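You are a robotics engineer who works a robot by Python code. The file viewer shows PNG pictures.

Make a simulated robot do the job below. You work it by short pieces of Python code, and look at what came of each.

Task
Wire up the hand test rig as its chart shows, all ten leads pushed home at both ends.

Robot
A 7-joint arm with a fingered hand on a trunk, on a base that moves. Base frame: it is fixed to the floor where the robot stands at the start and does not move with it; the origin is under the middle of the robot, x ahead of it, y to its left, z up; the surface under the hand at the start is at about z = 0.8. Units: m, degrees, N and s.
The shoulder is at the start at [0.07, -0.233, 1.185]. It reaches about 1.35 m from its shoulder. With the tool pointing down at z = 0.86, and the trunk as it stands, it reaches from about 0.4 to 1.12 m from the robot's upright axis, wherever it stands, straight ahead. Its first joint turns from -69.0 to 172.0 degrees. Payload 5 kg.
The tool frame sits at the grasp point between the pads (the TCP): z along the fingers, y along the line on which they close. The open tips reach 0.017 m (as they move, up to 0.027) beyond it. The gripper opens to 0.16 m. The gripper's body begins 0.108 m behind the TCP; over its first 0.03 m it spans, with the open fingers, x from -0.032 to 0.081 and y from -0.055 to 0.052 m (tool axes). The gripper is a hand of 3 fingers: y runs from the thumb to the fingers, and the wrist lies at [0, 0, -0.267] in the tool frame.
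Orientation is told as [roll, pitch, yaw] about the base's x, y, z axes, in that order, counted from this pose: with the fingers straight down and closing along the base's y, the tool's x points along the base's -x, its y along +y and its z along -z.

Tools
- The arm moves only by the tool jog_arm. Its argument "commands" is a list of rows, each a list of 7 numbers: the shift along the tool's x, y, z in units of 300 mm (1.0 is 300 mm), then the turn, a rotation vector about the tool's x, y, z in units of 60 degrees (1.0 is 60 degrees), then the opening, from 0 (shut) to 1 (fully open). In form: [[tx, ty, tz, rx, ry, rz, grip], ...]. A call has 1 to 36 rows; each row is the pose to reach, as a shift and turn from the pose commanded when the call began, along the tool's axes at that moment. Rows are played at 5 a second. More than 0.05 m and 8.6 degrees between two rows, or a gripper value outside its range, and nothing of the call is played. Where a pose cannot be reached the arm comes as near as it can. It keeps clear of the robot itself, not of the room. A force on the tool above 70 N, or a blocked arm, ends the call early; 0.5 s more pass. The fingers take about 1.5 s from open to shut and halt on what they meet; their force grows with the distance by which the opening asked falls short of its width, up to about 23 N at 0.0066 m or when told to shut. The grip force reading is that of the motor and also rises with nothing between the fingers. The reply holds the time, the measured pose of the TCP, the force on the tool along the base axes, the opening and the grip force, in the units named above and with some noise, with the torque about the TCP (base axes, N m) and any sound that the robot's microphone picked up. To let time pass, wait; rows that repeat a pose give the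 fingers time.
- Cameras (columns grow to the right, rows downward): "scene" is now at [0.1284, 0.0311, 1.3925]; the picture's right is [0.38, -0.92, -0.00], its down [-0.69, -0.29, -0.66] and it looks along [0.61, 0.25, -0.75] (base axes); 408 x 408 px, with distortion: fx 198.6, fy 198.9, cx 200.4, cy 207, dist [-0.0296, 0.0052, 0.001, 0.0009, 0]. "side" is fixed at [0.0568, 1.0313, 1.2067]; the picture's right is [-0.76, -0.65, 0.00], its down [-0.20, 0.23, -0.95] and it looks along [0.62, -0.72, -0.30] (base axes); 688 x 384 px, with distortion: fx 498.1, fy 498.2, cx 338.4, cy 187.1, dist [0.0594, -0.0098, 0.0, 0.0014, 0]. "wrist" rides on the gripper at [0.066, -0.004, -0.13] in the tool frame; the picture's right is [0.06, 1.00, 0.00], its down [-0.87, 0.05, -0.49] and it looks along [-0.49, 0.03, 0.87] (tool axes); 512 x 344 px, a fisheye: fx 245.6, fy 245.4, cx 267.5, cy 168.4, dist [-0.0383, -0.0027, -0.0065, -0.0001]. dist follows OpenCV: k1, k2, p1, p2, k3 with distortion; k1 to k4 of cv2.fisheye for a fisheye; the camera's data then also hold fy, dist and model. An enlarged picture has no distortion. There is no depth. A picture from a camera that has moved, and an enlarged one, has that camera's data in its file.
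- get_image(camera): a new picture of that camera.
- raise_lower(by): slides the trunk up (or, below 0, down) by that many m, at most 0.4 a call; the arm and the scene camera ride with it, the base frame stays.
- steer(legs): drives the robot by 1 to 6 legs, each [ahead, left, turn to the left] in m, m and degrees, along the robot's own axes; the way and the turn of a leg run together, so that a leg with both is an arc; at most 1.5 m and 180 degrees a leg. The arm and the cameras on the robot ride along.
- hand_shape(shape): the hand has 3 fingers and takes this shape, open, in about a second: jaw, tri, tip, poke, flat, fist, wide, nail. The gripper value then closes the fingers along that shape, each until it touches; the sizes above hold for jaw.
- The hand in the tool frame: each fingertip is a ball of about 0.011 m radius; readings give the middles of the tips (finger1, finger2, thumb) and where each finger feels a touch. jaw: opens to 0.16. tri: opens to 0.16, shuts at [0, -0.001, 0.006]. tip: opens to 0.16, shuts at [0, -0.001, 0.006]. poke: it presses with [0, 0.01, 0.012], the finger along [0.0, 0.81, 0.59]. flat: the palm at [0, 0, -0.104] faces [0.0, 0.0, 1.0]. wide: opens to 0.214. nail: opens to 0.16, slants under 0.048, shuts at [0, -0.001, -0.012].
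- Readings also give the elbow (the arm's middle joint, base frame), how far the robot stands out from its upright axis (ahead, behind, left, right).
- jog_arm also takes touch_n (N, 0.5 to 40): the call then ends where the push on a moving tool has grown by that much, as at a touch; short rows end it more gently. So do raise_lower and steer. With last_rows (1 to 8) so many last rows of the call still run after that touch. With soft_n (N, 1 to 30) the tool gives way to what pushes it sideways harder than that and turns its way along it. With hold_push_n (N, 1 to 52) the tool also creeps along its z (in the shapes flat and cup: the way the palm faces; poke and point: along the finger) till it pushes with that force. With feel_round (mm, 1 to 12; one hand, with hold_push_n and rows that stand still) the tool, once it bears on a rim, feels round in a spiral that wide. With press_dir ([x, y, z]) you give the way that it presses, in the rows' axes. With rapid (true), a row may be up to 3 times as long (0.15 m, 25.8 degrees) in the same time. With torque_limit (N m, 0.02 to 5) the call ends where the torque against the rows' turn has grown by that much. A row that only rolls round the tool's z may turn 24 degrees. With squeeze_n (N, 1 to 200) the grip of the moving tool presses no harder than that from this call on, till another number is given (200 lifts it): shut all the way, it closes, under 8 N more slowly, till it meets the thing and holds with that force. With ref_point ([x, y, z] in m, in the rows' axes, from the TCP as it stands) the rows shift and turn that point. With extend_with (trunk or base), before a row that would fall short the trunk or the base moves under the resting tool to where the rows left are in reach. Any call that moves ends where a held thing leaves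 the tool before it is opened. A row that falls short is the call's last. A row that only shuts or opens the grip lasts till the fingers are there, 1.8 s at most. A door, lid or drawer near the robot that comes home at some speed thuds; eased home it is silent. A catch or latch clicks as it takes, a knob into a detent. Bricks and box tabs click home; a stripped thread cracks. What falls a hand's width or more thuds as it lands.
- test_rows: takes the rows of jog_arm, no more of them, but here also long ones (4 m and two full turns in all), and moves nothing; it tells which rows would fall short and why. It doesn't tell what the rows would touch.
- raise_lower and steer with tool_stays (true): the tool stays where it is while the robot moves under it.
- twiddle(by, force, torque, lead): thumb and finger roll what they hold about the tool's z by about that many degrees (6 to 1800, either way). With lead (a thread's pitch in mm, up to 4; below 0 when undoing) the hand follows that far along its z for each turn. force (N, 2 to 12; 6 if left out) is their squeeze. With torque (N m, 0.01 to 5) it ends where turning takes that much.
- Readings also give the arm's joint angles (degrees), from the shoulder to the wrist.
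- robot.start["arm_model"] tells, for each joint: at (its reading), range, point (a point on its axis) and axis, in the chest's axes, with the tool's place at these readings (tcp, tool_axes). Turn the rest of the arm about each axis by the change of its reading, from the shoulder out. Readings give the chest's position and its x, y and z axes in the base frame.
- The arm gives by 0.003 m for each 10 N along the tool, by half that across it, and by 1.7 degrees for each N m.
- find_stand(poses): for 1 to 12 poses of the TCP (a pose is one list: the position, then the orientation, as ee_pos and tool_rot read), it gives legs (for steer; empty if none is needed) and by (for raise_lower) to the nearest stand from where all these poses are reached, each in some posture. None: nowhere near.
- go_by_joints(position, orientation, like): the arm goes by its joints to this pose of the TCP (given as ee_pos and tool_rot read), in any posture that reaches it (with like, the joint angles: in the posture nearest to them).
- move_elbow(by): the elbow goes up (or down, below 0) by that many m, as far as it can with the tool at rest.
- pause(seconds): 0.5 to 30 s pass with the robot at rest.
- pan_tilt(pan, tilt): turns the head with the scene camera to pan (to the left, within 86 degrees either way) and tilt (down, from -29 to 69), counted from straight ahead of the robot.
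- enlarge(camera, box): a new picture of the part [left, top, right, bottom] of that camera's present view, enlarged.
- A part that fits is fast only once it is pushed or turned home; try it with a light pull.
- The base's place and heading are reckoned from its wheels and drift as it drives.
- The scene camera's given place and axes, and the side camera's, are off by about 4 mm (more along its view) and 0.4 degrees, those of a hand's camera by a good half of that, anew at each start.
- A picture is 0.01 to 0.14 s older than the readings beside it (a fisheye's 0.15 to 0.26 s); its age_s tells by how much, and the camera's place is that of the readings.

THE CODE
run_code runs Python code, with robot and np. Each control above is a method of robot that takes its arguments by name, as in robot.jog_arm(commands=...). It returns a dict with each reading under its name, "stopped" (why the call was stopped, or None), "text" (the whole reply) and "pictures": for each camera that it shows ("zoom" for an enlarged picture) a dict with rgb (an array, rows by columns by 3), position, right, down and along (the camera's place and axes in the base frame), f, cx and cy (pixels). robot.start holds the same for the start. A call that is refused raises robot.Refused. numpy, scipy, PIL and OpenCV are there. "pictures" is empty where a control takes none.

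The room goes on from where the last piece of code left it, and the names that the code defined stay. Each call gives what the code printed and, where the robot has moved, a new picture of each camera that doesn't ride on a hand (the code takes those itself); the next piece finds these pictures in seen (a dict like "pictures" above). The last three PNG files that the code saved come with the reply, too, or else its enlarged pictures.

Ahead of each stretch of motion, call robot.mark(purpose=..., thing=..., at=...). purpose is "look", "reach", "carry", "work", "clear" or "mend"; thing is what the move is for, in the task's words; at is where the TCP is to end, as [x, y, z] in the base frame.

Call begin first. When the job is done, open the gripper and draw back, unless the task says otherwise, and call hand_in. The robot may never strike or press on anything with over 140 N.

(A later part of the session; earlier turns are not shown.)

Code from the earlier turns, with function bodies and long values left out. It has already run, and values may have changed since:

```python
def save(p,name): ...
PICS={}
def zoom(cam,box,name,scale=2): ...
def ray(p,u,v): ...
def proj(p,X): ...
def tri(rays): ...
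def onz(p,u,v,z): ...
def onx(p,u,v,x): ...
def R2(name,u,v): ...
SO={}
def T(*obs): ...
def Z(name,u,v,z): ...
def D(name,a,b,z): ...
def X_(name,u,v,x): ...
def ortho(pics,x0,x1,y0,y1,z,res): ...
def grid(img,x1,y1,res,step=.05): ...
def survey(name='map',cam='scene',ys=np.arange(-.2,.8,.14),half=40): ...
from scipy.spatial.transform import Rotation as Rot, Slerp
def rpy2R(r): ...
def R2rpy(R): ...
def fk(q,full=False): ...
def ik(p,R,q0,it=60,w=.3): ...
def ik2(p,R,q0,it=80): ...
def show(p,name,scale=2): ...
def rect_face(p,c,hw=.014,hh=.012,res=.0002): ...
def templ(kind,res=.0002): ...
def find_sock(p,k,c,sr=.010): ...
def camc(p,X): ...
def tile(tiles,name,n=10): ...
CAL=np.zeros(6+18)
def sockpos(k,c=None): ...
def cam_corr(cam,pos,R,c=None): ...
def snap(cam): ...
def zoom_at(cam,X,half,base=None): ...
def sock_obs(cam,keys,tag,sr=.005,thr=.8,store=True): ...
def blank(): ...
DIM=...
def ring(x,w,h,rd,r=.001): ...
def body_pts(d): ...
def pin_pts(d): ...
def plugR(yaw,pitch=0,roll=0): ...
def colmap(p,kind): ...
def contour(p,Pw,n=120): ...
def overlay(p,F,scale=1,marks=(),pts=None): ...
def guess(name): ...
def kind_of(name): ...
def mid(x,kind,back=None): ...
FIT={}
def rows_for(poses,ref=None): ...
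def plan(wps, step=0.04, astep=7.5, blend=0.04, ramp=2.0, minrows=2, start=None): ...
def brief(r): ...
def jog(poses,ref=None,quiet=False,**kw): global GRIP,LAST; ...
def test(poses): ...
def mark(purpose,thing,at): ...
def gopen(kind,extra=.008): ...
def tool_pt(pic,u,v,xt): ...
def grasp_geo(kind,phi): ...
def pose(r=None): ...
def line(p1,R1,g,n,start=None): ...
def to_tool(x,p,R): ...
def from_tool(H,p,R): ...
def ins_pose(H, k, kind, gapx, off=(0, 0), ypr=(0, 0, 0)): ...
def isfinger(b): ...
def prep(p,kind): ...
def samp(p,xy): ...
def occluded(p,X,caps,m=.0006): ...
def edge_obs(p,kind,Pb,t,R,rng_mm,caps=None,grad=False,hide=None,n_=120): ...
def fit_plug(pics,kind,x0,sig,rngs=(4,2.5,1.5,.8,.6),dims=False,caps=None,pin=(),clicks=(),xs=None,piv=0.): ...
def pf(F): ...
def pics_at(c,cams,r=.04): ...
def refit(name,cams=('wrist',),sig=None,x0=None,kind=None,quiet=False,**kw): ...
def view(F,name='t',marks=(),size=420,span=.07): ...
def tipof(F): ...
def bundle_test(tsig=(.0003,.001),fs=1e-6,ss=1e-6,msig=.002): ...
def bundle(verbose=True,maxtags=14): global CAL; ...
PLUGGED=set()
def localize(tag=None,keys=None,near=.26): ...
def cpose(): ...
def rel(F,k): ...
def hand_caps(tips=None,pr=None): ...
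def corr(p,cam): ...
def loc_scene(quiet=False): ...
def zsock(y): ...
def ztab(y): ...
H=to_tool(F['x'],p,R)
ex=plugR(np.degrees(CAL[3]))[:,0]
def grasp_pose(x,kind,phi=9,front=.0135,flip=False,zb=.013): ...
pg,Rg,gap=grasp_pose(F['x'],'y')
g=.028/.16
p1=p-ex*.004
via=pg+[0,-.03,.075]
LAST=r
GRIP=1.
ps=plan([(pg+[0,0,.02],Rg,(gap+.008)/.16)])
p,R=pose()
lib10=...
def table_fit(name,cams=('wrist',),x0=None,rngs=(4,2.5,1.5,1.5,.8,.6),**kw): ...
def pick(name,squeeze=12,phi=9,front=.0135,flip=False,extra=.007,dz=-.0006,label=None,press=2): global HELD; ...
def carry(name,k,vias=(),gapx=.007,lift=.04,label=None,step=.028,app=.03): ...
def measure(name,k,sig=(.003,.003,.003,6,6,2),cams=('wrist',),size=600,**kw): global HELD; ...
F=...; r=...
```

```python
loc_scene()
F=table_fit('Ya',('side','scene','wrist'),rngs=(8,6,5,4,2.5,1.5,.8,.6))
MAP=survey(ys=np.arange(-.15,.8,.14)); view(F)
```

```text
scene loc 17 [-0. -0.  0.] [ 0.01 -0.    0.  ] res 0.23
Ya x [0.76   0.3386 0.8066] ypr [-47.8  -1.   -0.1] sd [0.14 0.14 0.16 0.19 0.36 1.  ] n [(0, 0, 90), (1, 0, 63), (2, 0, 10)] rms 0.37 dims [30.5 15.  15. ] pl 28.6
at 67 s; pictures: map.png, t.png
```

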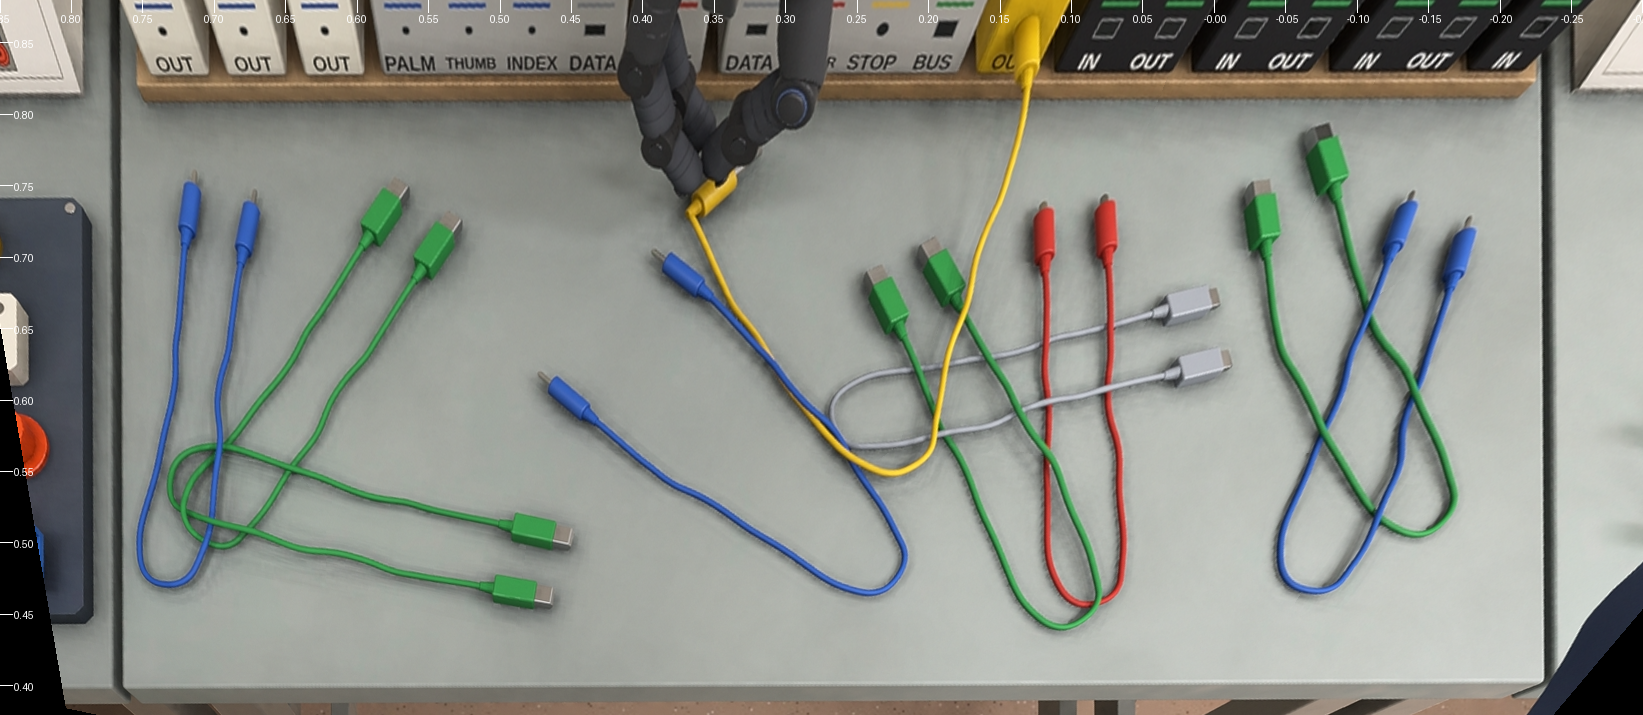

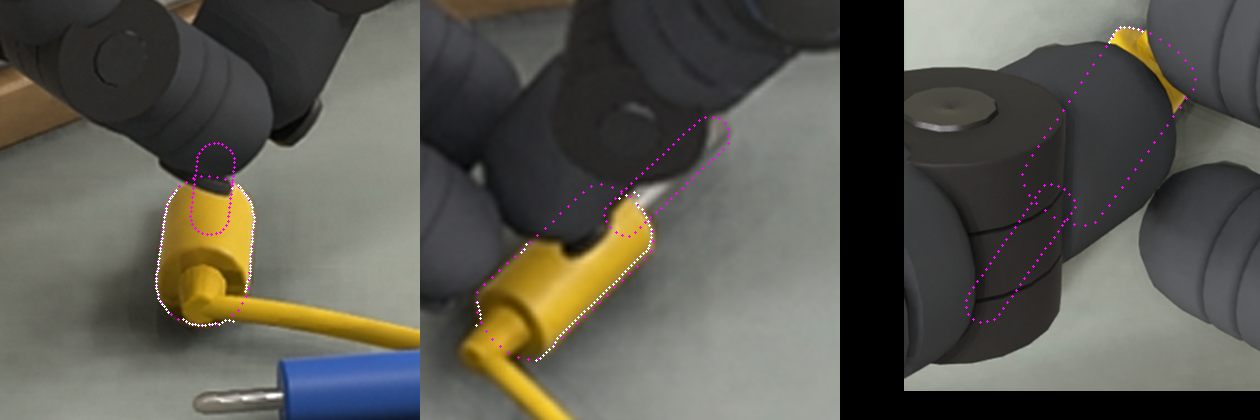

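```python
tl=[]
for n,x0 in [('Ea',[.669,.003,ztab(0)+.005,-80,0,0]),('Eb',[.626,-.006,ztab(0)+.005,-79,0,0])]:
    F=refit(n,('side','scene','wrist'),x0=x0,sig=[.005,.005,.002,5,.3,.3],dims=True,rngs=(2.5,2.5,1.5,1.5,.8,.6)); tl+=view(F,None,size=450,span=.06); print('above table',(F['x'][2]-ztab(0))*1e3)
tile(tl,'t',3)
```

```text
Ea x [ 0.6716 -0.0012  0.8045] ypr [-80.7   6.8  -0.1] sd [0.28 0.43 0.27 0.65 1.01 0.33] n [(0, 0, 88), (1, 0, 90), (2, 0, 101)] rms 0.65 dims [30.9 15.   6.3] pl 12.0
above table 6.1501188255826955
Eb x [ 0.632  -0.0073  0.8014] ypr [-68.8  -9.2   0. ] sd [0.19 0.33 0.19 0.4  0.59 0.29] n [(0, 0, 103), (1, 0, 116), (2, 0, 62)] rms 0.64 dims [32.  16.3 12.1] pl 12.0
above table 3.0584968049397476
at 67 s; pictures: t.png
```

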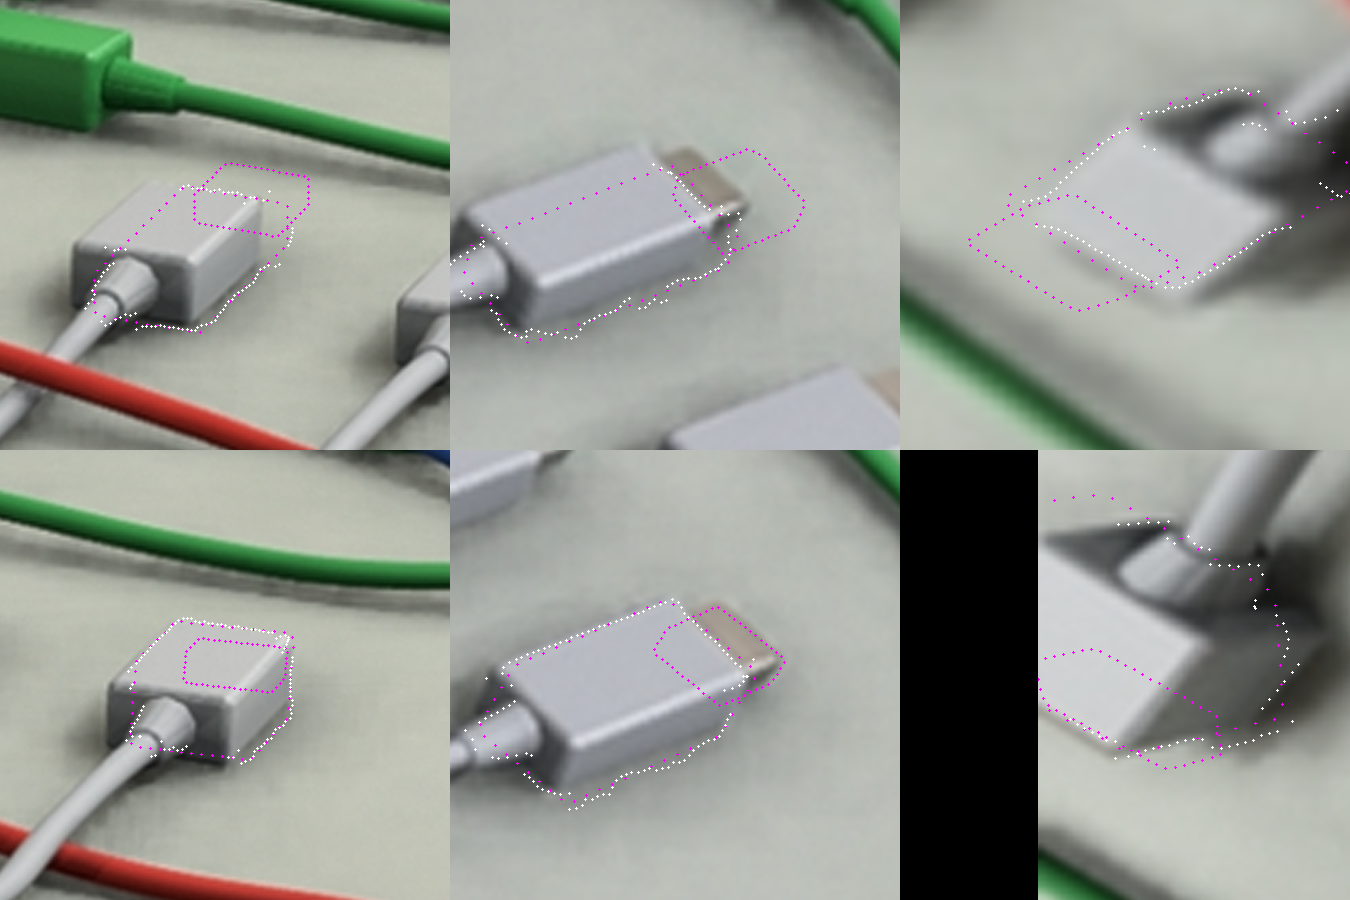

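```python
p,R=pose(); zz=zoom_at('wrist',p,(95,64))
for n,u,v,xt in [('near',1005,385,.028),('far',930,648,-.002),('thumb',28,456,.013)]: print(n,tool_pt(zz,u/2,v/2,xt))
print('jaw check'); 
for n,u,v,xt in [('near',692,262,.028),('far',645,452,-.002),('thumb',40,337,.013)]: print(n,tool_pt(zz,u/1.5,v/1.5,xt))
# knuckle radius from its rim in the same picture
print(tool_pt(zz,893/2,375/2,.028),tool_pt(zz,146/2,462/2,.013),tool_pt(zz,832/2,630/2,-.002))
blank()
```

```text
near [ 28.      45.099  -21.6412]
far [ -2.      45.0967 -21.4466]
thumb [ 13.     -49.6224 -17.9235]
jaw check
near [ 28.      39.9324 -12.7391]
far [ -2.      39.7644 -12.8086]
thumb [ 13.     -47.6946 -16.0389]
[ 28.      34.6853 -20.7148] [ 13.     -37.7859 -17.7766] [ -2.      35.1471 -18.8996]
at 67 s; pictures: z.png
```

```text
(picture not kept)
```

```python
show(zz,'a',2); show(zoom_at('side',p+[0,0,.02],(57,32)),'b',2); show(zoom_at('scene',p+[0,0,.02],34),'c',2); print(LAST['fingertips'])
```

```text
[[0.0155, 0.0081, 0.0062], [-0.0156, 0.0088, 0.006], [-0.0001, -0.0085, 0.0044]]
at 67 s; pictures: a.png, b.png, c.png
```

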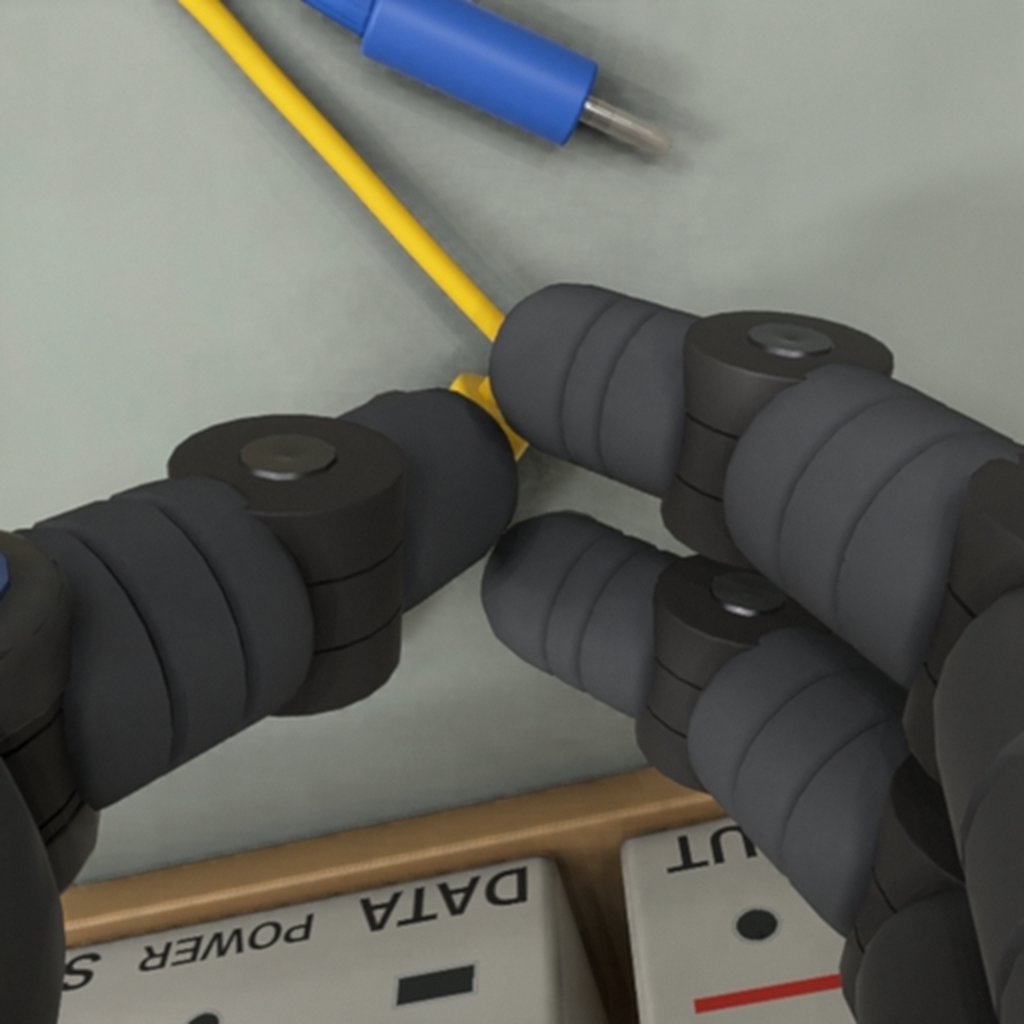

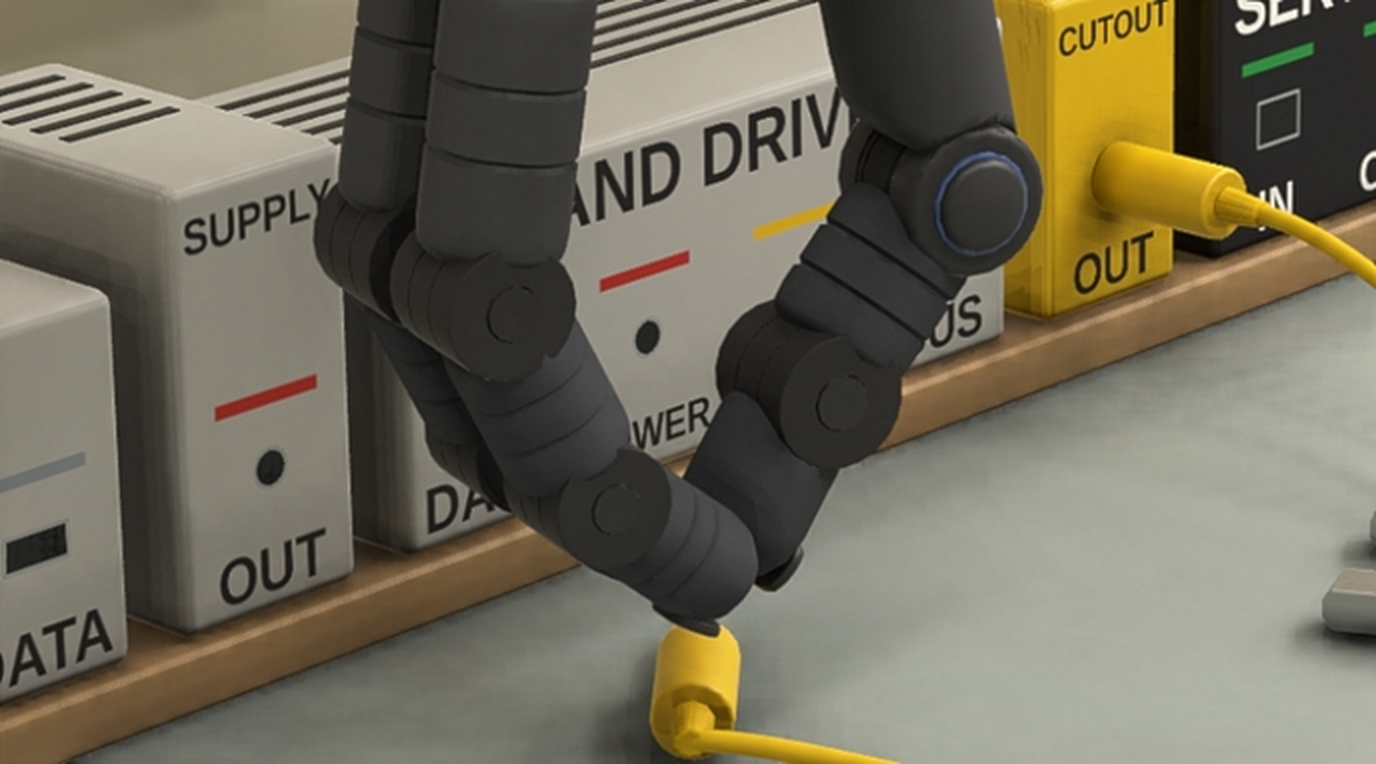

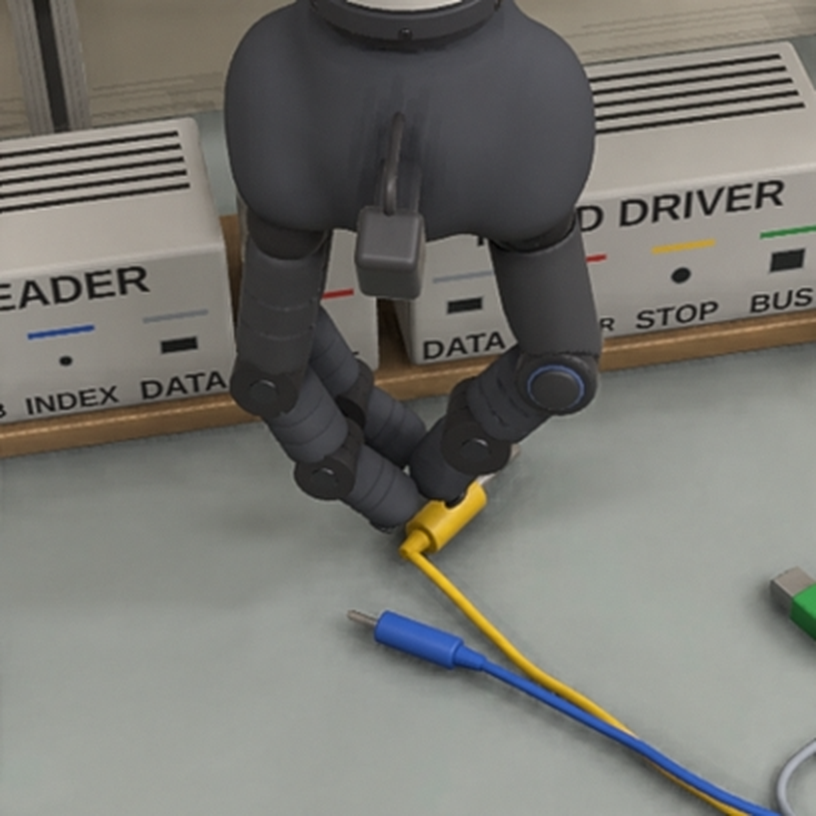

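```python
def TT(*o):
    X,e=T(*o); return np.round(R.T@(X-p)*1e3,1),e*1e3
print('f dist',TT(('a',791,339),('b',615,510),('c',325,475)),TT(('b',615,510),('c',325,475)))
print('f mid',TT(('b',516,315),('c',261,390)))
print('t dist',TT(('a',288,455),('b',841,404),('c',474,449)),TT(('b',841,404),('c',474,449)))
print('t mid',TT(('b',984,205),('c',556,386)))
def TP(n,u,v,xt):
    s=PICS[n]['scale']; return np.round(tool_pt(PICS[n],(u+.5)/s-.5,(v+.5)/s-.5,xt),1)
print('nail f',TP('b',720,630,.021),TP('b',668,618,.021),'nail t',TP('b',775,590,.005),TP('b',803,552,.005))
print('rims',TP('b',615,570,.027),TP('b',560,510,.027),TP('b',841,468,.013),TP('b',780,404,.013))
print('far',TP('a',748,592,-.002),TP('a',748,592,-.001))
blank()
```

```text
f dist (array([ 26.9,  27. , -11. ]), array([0.8, 0.6, 1.1])) (array([ 25. ,  26.7, -10.1]), array([0.5, 0.5]))
f mid (array([ 28.2,  45.4, -48.4]), array([0.7, 0.7]))
t dist (array([ 13.7, -22.9, -16.6]), array([0.8, 0.5, 0.7])) (array([ 12.9, -22.7, -16.3]), array([0.4, 0.4]))
t mid (array([ 14.7, -49.8, -48.3]), array([0.5, 0.5]))
nail f [21.   5.2 17.2] [21.  15.  13.1] nail t [  5.  -13.8  18.9] [  5.  -19.4  13. ]
rims [27.  27.6  0. ] [ 27.   37.4 -12.4] [ 13.  -22.8  -4.4] [ 13.  -11.1 -18.1]
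far [ -2.   27.2 -11.7] [ -1.   26.7 -13.4]
at 67 s; pictures: z.png
```

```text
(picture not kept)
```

```python
lib11=r'''
def shape(s):
    global LAST,GRIP
    LAST=robot.hand_shape(shape=s); GRIP=1.
def isnail(): return LAST['shape']=='nail'
def grasp_pose(x,kind,phi=9,front=.0135,flip=False,nail=None):
    nail=isnail() if nail is None else nail
    dy,a=grasp_geo(kind,phi); c=mid(x,kind,front+a/2); c[2]=ztab(c[1])+(0 if nail else .0188)
    R=rpy2R([0,0,x[3]+180-phi]) if flip else rpy2R([0,0,x[3]+phi])
    return c-R@[.0075 if flip else -.0075,-.0005,0],R,(dy-.022)
def hand_caps(tips=None,pr=None):
    p,R=pr or pose(); T_=np.array(tips if tips is not None else LAST['fingertips']); C=[]
    for t in T_:
        s=np.sign(t[1]); a=t
        if t[2]<-.004: b=t+([0,.023,-.009] if s>0 else [0,-.025,-.005]); c=b+[0,s*.020,-.035]; e=c+[0,-s*.025,-.05]
        else: b=t+([0,.0186,-.017] if s>0 else [0,-.0144,-.021]); c=b+([0,.018,-.037] if s>0 else [0,-.027,-.032]); e=c+[0,-s*.005,-.05]
        C+=[(p+R@a,p+R@b,.011),(p+R@b,p+R@c,.013),(p+R@c,p+R@e,.0145)]
    return C
def hover(name,label,vias=(),extra=.009,h=.022,phi=9,front=.0135,flip=False,pre=(),step=.04):
    k=kind_of(name); pg,Rg,gap=grasp_pose(FIT[name]['x'],k,phi,front,flip); g=(gap+extra)/.16; mark('reach',label,pg)
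    st=None if not pre else pre[-1][:2]
    W=[(np.array(v[0],float),v[1] if v[1] is not None else Rg,v[2] if v[2] is not None else g) for v in vias]+[(pg+[0,0,h+.025],Rg,g),(pg+[0,0,h],Rg,g)]
    ps=list(pre)+plan(W,start=st,step=step); ps.append(ps[-1]); assert len(ps)<=36,len(ps)
    r=jog(ps,quiet=True); print('hover',r['stopped'],r['joint angles'],r['fingertips'],[l for l in r['text'].split('\n') if 'reach' in l or 'heard' in l]); localize(near=.35)
def pick(name,label,squeeze=10,phi=9,front=.0135,flip=False,dz=-.0025,press=3,fit=True):
    global HELD
    k=kind_of(name); pg,Rg,gap=grasp_pose(FIT[name]['x'],k,phi,front,flip); g=GRIP
    mark('reach',label,pg); p,R=pose()
    ps=line(pg+[0,0,.012],Rg,g,2)+[(pg+[0,0,z],Rg,g) for z in (.007,.003,.0005,-.0015,dz-.001,dz-.003)]
    r=jog(ps,quiet=True,touch_n=3); p,R=pose(); print('down',np.round((p-pg)*1e3,1),r['ft_force'],r.get('touch'),r['stopped'] is not None)
    r=jog([(p,R,0.0)]*2,squeeze_n=squeeze,**({'hold_push_n':press} if press else {}))
    p,R=pose(); x0=FIT[name]['x'].copy()
    if not fit: HELD=to_tool(x0,p,R); return
    F=refit(name,('wrist',),x0=x0,sig=[.003,.003,.003,8,1.5,2],pin=(0,)); HELD=to_tool(F['x'],p,R); print('in tool',HELD[0]*1e3,'yaw',round((F['x'][3]-R2rpy(R)[2]+180)%360-180,1))
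    return F
'''
exec(lib11); DIM['y'].update(pl=.0289)
mark('mend','yellow lead, second plug',grasp_pose(FIT['Ya']['x'],'y',nail=True)[0]); shape('nail')
pg,Rg,gap=grasp_pose(FIT['Ya']['x'],'y'); ps=plan([(pg+[0,0,.024],Rg,(gap+.009)/.16)]); ps.append(ps[-1]); r=jog(ps); localize(near=.35)
F=table_fit('Ya'); show(snap('wrist'),'a',2); view(F);
```

```text
ee_pos: [0.7422, 0.3583, 0.8238] | tool_rot: [0.1, 0.0, -39.1] | ft_force: [1.0, 0.4, 1.5] | torque: [0.0, -0.01, -0.02] | finger_gap: 0.0381 | grasp_force: 0.2 | fingertips: [[0.0152, 0.0225, -0.0121], [-0.0147, 0.0234, -0.0107], [0.0001, -0.0302, -0.0136]] | joint angles: [103.7, 31.7, -113.7, 106.2, -71.2, 6.4, 112.5] | joints allow a turn about the tool's z of: [60.0, -290.0]
loc ['R_TH', 'R_IX', 'D_DATA', 'D_POW', 'D_STOP', 'D_BUS'] [ 0.2 -0.5 -0.9] [0.01 0.03 0.05] res 0.04
Ya x [0.7603 0.3384 0.8062] ypr [-47.7   0.2  -0.3] sd [0.11 0.09 0.22 0.14 0.34 1.02] n [(0, 0, 110)] rms 0.19 dims [30.5 15.  15. ] pl 28.9
at 70 s; pictures: scene, side, a.png, t.png
```

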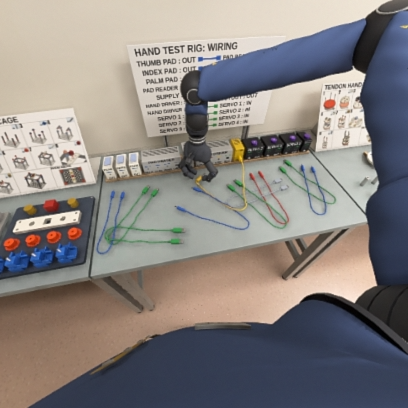

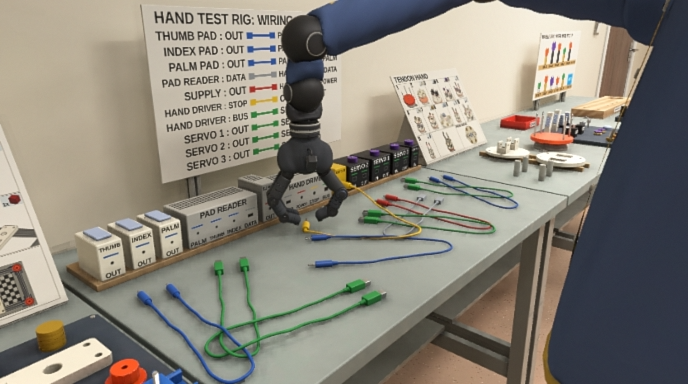

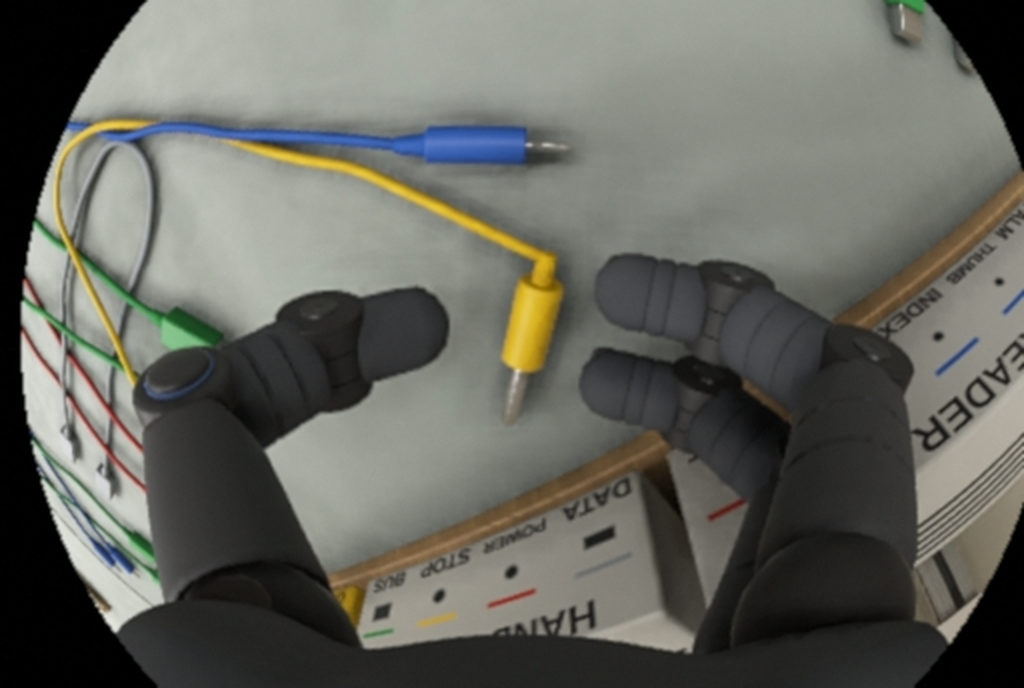

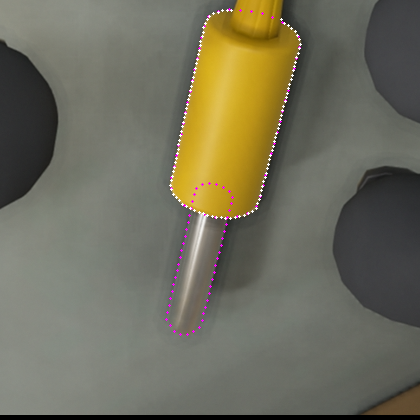

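```python
F=pick('Ya','yellow lead, second plug'); view(F)
if LAST['grasp_force']>8 and LAST['finger_gap']>.004:
    p,R=pose(); xp=np.array([.772,.455,ztab(.455)+.0075,20,0,0]); Rp=plugR(20)@HELD[1].T; Rp=rpy2R([0,0,R2rpy(Rp)[2]]); pp=xp[:3]-Rp@HELD[0]; pp[2]=ztab(.44)+.0012
    Rm=Slerp([0,1],Rot.from_matrix([R,Rp]))([.1,.9]).as_matrix()
    mark('carry','yellow lead, second plug, out of the way',pp)
    ps=plan([(p+[-.003,.003,.025],Rm[0],0),(pp+[0,-.005,.025],Rm[1],0),(pp,Rp,0)],step=.02,blend=.02); r=jog(ps+[ps[-1]],squeeze_n=14); FIT['Ya']['x']=xp
```

```text
down [-0.4  0.6 -0.4] [-0.1, -1.0, 0.8] [[0.0152, 0.021, -0.0012], None, [0.0, -0.023, -0.0007]] True
  ee_pos: [0.7415, 0.3572, 0.7978] | tool_rot: [0.1, 0.0, -39.1] | ft_force: [-0.1, 1.0, 1.7] | mean force: [0.03, 0.22, 2.66] | torque: [0.04, 0.0, 0.0] | finger_gap: 0.0084 | grasp_force: 9.9 | fingertips: [[0.0146, 0.0129, -0.0122], [-0.015, 0.0131, -0.0125], [0.001, -0.0172, -0.0135]] | touch: [[0.0141, 0.0059, -0.0092], [-0.014, 0.0074, -0.009], [-0.0014, -0.0085, -0.011]] | joint angles: [101.5, 31.5, -114.1, 105.5, -70.2, 4.3, 112.0] | joints allow a turn about the tool's z of: [60.0, -290.0]
Ya x [0.7573 0.3372 0.8069] ypr [-47.7  -0.1  -0. ] sd [0.18 0.16 0.29 0.11 0.34 1.94] n [(0, 0, 53), (0, 1, 41)] rms 0.15 dims [30.5 15.  15. ] pl 28.9
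in tool [-24.7527  -5.6701  -9.198 ] yaw -8.8
  ee_pos: [0.7474, 0.4487, 0.8007] | tool_rot: [-0.1, -0.2, 28.7] | ft_force: [-0.2, 0.2, 1.0] | torque: [-0.01, -0.02, 0.0] | finger_gap: 0.0073 | grasp_force: 13.3 | fingertips: [[0.0146, 0.0129, -0.0122], [-0.015, 0.0131, -0.0125], [0.0004, -0.0161, -0.0136]] | touch: [[0.012, 0.0047, -0.0099], [-0.0133, 0.0053, -0.0106], [-0.0008, -0.0064, -0.0103]] | joint angles: [104.7, 21.4, -118.1, 102.5, -65.3, 8.2, 51.1] | joints allow a turn about the tool's z of: [120.0, -230.0]
at 77 s; pictures: scene, side, t.png
```

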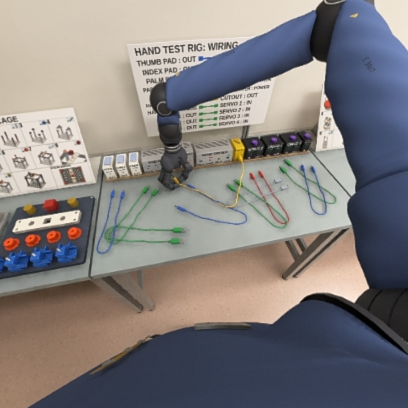

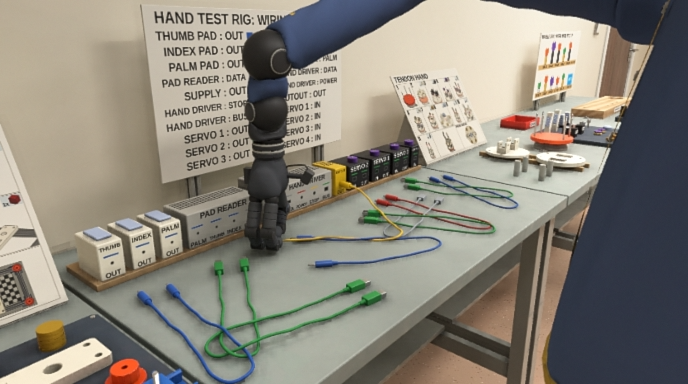

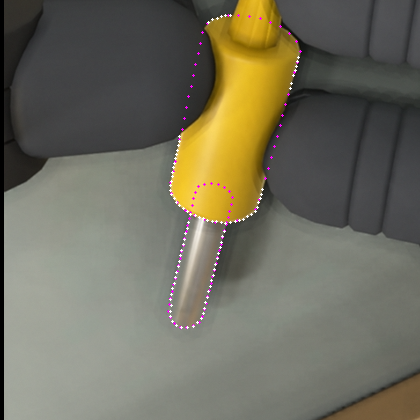

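```python
loc_scene(); MAP=survey(ys=np.arange(-.15,.8,.14))
DIM['e'].update(L=.030,w=.0165,h=.0088,pl=.012)
ps_=[zoom_at('scene',[.645,.012,.805],34),zoom_at('side',[.645,.012,.805],32)]
show(ps_[0],'a',2.5); show(ps_[1],'b',1.5);
```

```text
scene loc 16 [-0.1 -0.1  0.1] [ 0.01 -0.    0.01] res 0.22
at 78 s; pictures: map.png, a.png, b.png
```

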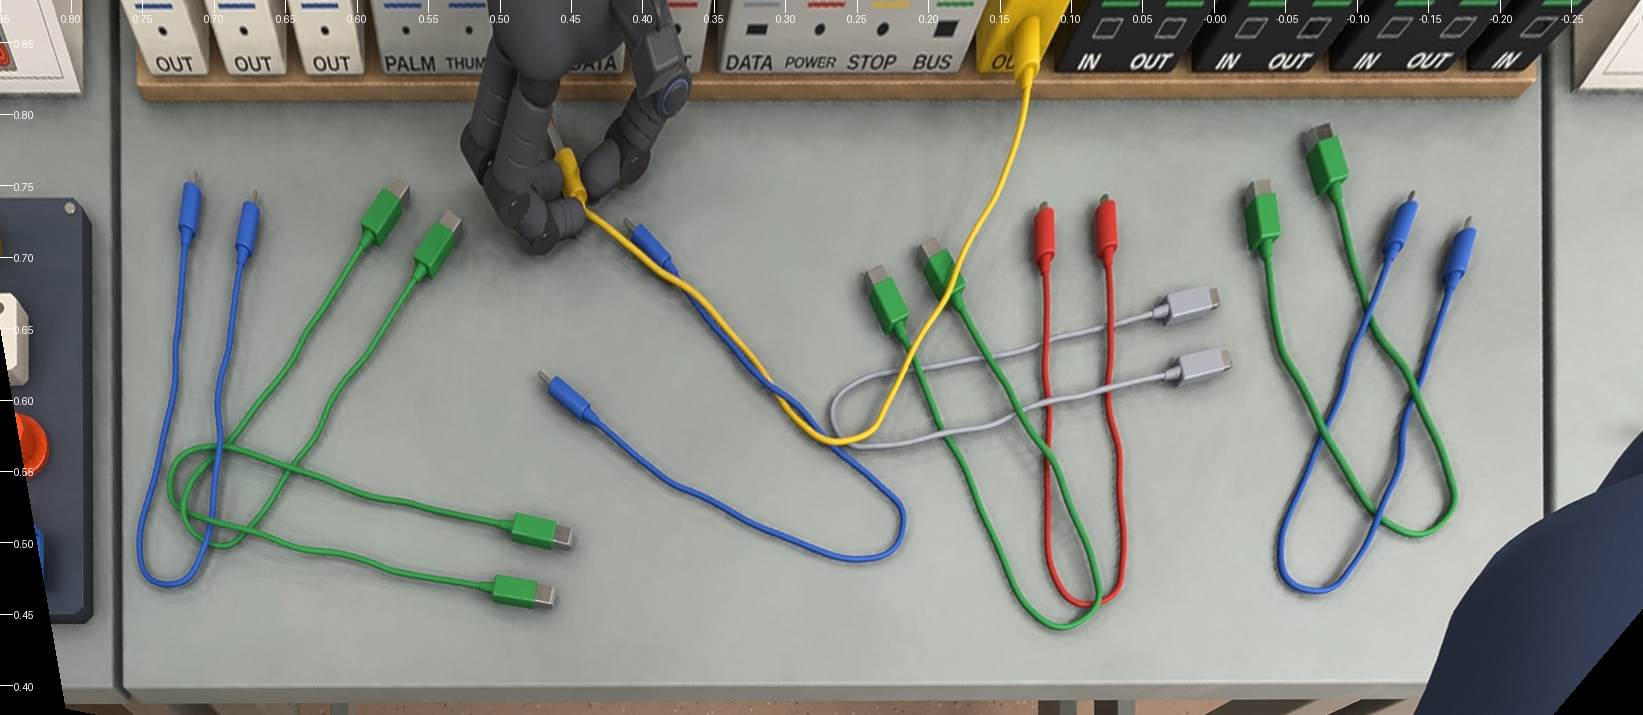

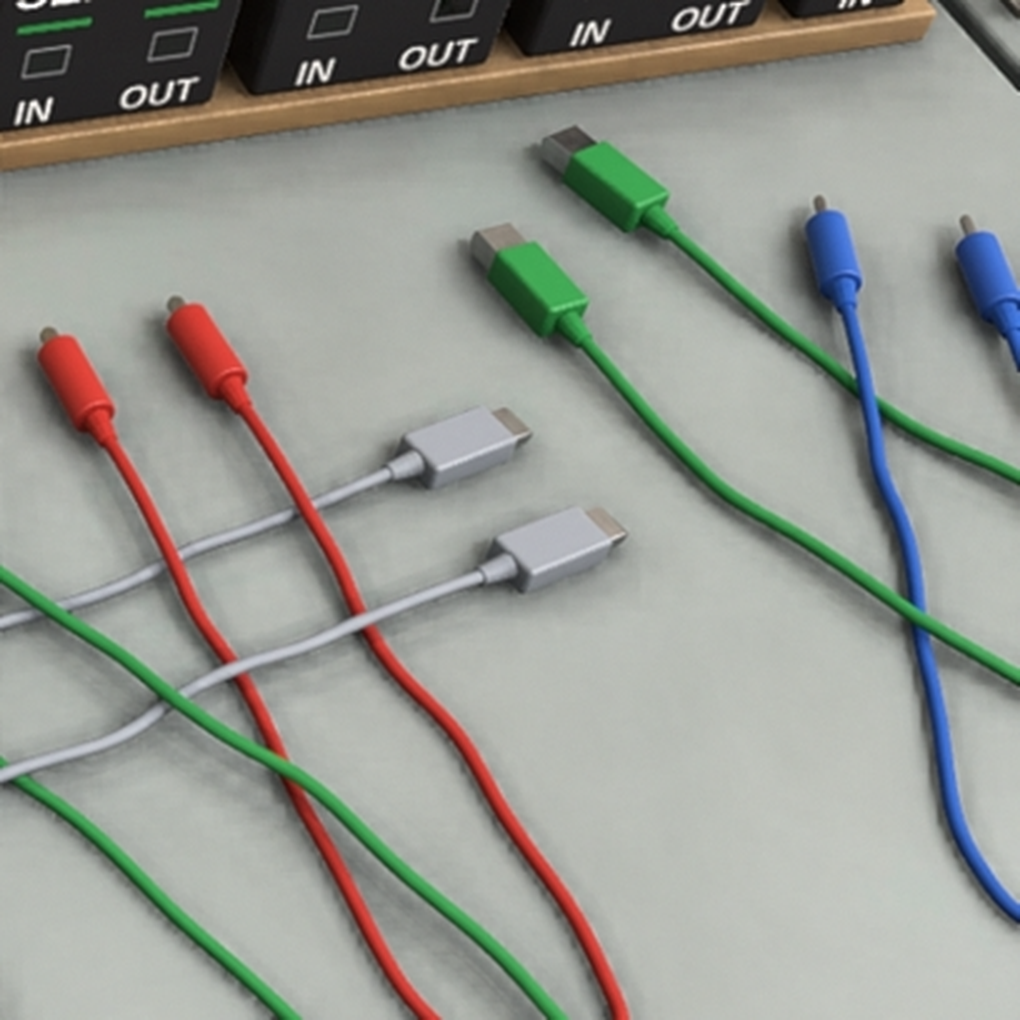

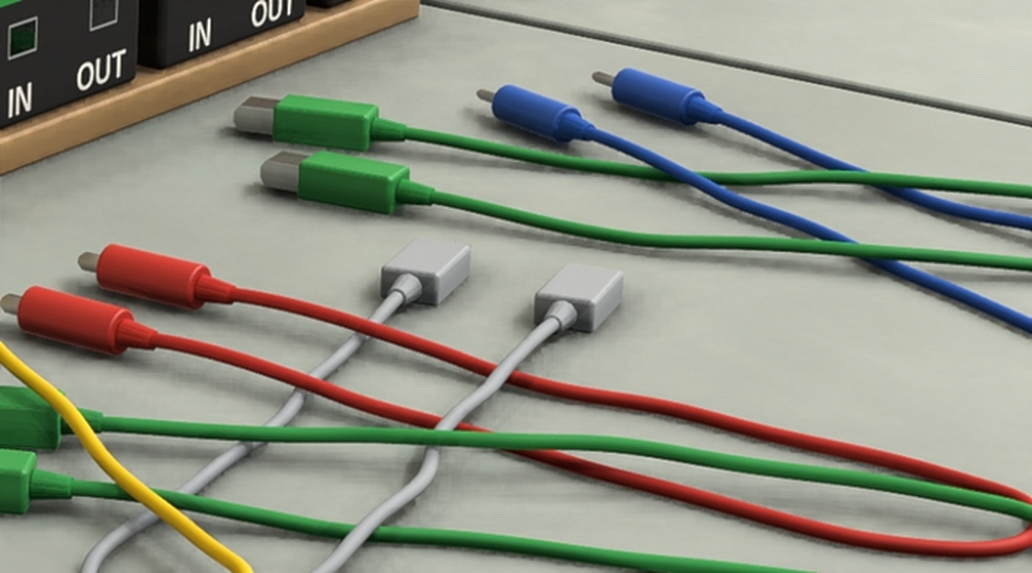

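```python
cs={'Eb':[(('a',494,543),('b',536,292)),(('a',583,507),('b',571,263)),(('a',615,540),('b',624,271)),(('a',527,571),('b',595,301))],
    'Ea':[(('a',403,438),('b',382,266)),(('a',485,406),('b',418,239)),(('a',516,437),('b',470,246)),(('a',434,468),('b',438,275))]}
for n,c in cs.items():
    Q=np.array([T(*o)[0] for o in c]); print(n,Q,'h',(Q[:,2]-ztab(0))*1e3); fr=(Q[1]+Q[2])/2; re=(Q[0]+Q[3])/2
    print('L',np.linalg.norm(fr-re),'w',np.linalg.norm(Q[1]-Q[2]),np.linalg.norm(Q[0]-Q[3])); yaw=np.degrees(np.arctan2(*(fr-re)[[1,0]]))
    FIT[n]={'x':np.r_[fr[:2],ztab(0)+.0045,yaw,0,0]}; print(FIT[n])
print('pin',[onz(PICS['a'],(u+.5)/2.5-.5,(v+.5)/2.5-.5,ztab(0)+.007) for u,v in [(601,507),(626,533)]])
blank()
```

```text
Eb [[ 0.6308  0.0251  0.8083]
 [ 0.6393 -0.0073  0.8068]
 [ 0.6245 -0.0098  0.8073]
 [ 0.6164  0.0213  0.8089]] h [ 9.9613  8.4406  8.928  10.5501]
L 0.032817294943977504 w 0.014988420056498804 0.01486262621193637
{'x': array([  0.6319,  -0.0085,   0.8029, -75.3673,   0.    ,   0.    ])}
Ea [[ 0.6754  0.0323  0.8079]
 [ 0.6831  0.0022  0.8069]
 [ 0.6682 -0.0004  0.8076]
 [ 0.6604  0.0291  0.8084]] h [ 9.553   8.517   9.2337 10.0382]
L 0.03081522371560354 w 0.015232390269232026 0.015348706840410948
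{'x': array([  0.6757,   0.0009,   0.8029, -75.4799,   0.    ,   0.    ])}
pin [array([ 0.6392, -0.0134,  0.8054]), array([ 0.6282, -0.0157,  0.8054])]
at 78 s; pictures: z.png
```

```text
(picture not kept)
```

```python
DIM['e'].update(L=.030,w=.016,h=.0095,pl=.0085)
def release(back=.0,gap=.024,up=.035,rows=2):
    global GRIP
    p,R=pose(); ex=plugR(np.degrees(CAL[3]))[:,0]; g=gap/.16; p1=p-ex*back; GRIP=g
    return [(p-ex*back*.8,R,g*.7)]+[(p1,R,g)]*rows
def part_pose(a,b,yaw,g=.08,back=.02):
    c=(mid(FIT[a]['x'],kind_of(a),back)+mid(FIT[b]['x'],kind_of(b),back))/2; R=rpy2R([0,0,yaw]); c[2]=ztab(c[1])+.021
    return c-R@[0,-(g/2+.012),0],R
pp,Rp=part_pose('Ea','Eb',-85); print(pp)
mark('clear','yellow lead, second plug',pose()[0]+[0,0,.05])
pre=release(); p1,R1=pre[-1][:2]
ps=pre+plan([(p1+[0,0,.06],R1,GRIP),(pp+[0,.03,.07],Rp,.5),(pp+[0,0,.018],Rp,.5)],start=(p1,R1)); ps.append(ps[-1]); print(len(ps)); 
r=jog(ps[:6],quiet=True); ref=ps[5][:2]
mark('reach','grey lead, first plug',pp); r=jog(ps[6:],ref=ref); localize(near=.35); p,R=pose(); print(p,R2rpy(R))
show(snap('wrist'),'a',2); show(zoom_at('side',[.66,.015,.82],(57,32)),'b',1.5); show(zoom_at('side',[.76,.45,.81],(57,32)),'c',1);
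```

```text
[0.7005 0.0201 0.8194]
25
  ee_pos: [0.6993, 0.0196, 0.8411] | tool_rot: [0.0, -0.1, -84.8] | ft_force: [0.2, 0.5, -0.1] | torque: [-0.01, -0.02, 0.02] | finger_gap: 0.0797 | grasp_force: 0.1 | fingertips: [[0.0157, 0.0495, 0.0067], [-0.0147, 0.051, 0.0059], [0.0002, -0.052, 0.0049]] | joint angles: [112.8, 60.9, -123.2, 107.4, -74.5, 6.0, 129.2] | joints allow a turn about the tool's z of: [40.0, -300.0]
loc ['S2I', 'S2O', 'S4I'] [ 1.4 -1.8 -0.2] [-0.01 -0.04  0.04] res 0.05
[0.7021 0.017  0.8395] [  0.1836  -0.0562 -84.6676]
at 84 s; pictures: scene, side, a.png, b.png, c.png
```

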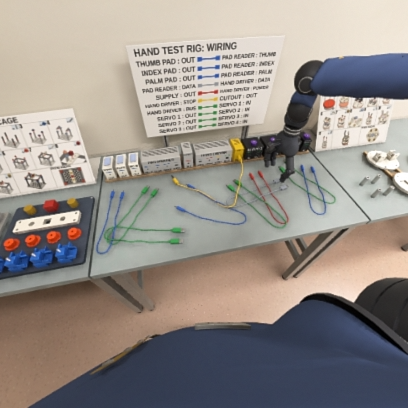

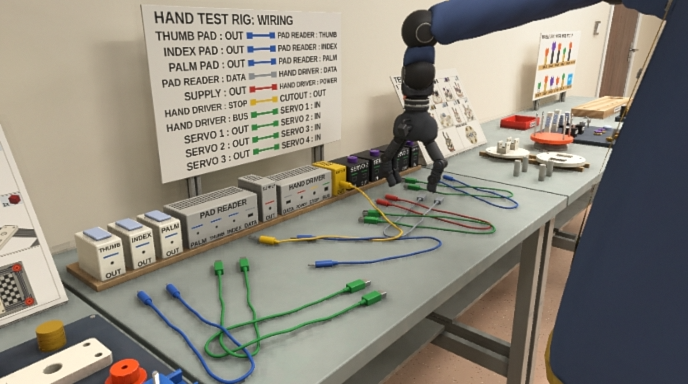

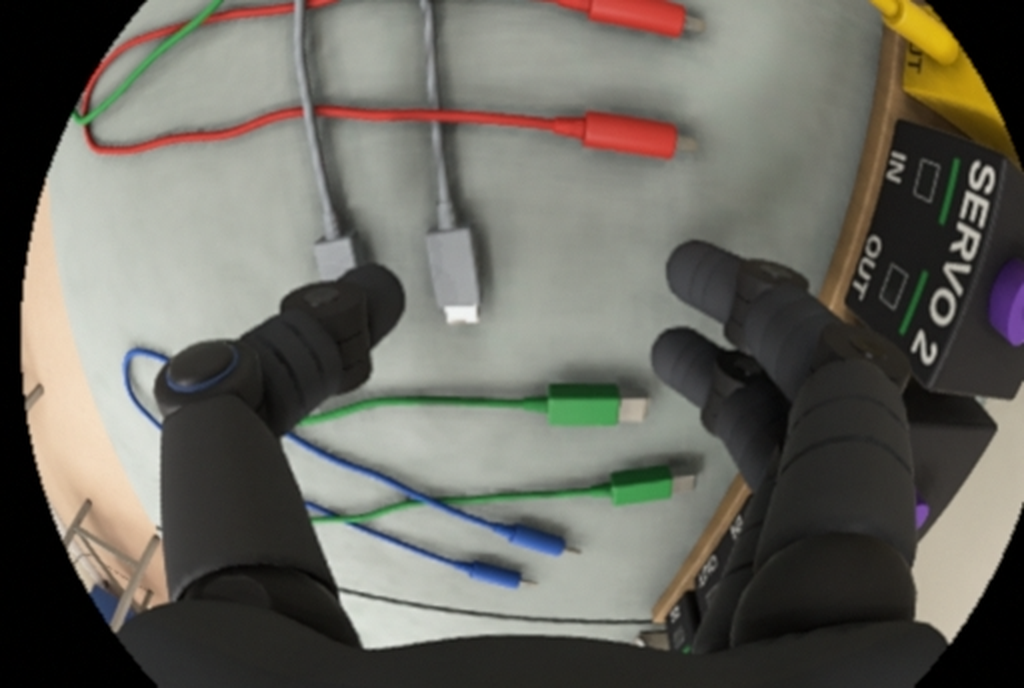

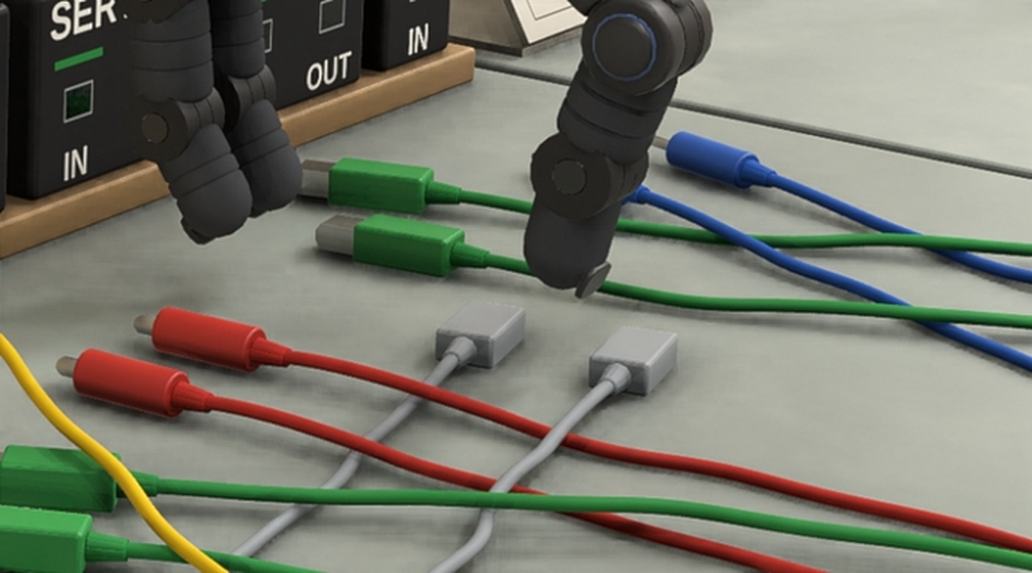

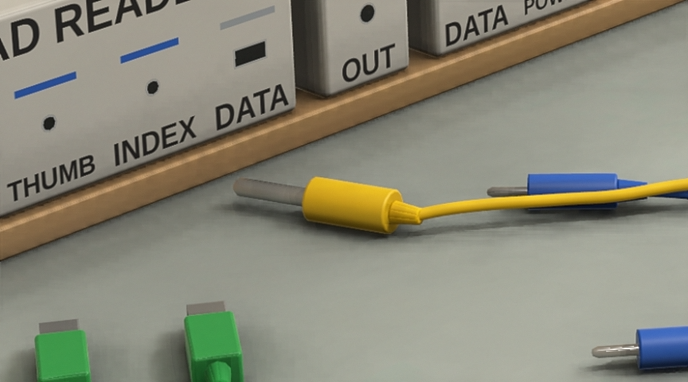

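```python
lib12=r'''
def colmap(p,kind):
    a=np.asarray(p['rgb']).astype(np.float32); r,g,b=a[...,0],a[...,1],a[...,2]; s=a.sum(2)+40
    if kind=='y': m=((r+g)/2-b)/s/.22
    elif kind=='b': m=(b-(r+g)/2)/s/.2
    elif kind=='r': m=(r-(g+b)/2)/s/.3
    elif kind=='g': m=(g-(r+b)/2)/s/.2
    else: m=((b-g)/s+.012)/.028
    return m
'''
exec(lib12); loc_scene()
F=table_fit('Ea',('wrist','side'),dims=True,pin=(0,),rngs=(1.5,1.5,1,.8,.6)); view(F,size=700,span=.06)
a=F['ps'][0]['rgb']; 
for nm,X in [('top',mid(F['x'],'e')+[0,0,.005]),('table',mid(F['x'],'e')+[.025,0,-.005])]:
    u,v=proj(F['ps'][0],X)[0].astype(int); print(nm,a[v-3:v+4,u-3:u+4].reshape(-1,3).mean(0))
```

```text
scene loc 15 [-0.1 -0.3  0.1] [ 0.01 -0.    0.01] res 0.2
Ea x [0.6756 0.0019 0.8033] ypr [-76.5   0.    0.1] sd [0.04 0.08 0.11 0.13 0.27 0.58] n [(0, 0, 117), (0, 1, 27), (1, 0, 111)] rms 0.17 dims [29.2 16.7  9.9] pl 8.2
top [182.449  184.7143 185.8367]
table [176.7551 181.3265 170.0816]
at 84 s; pictures: t.png
```

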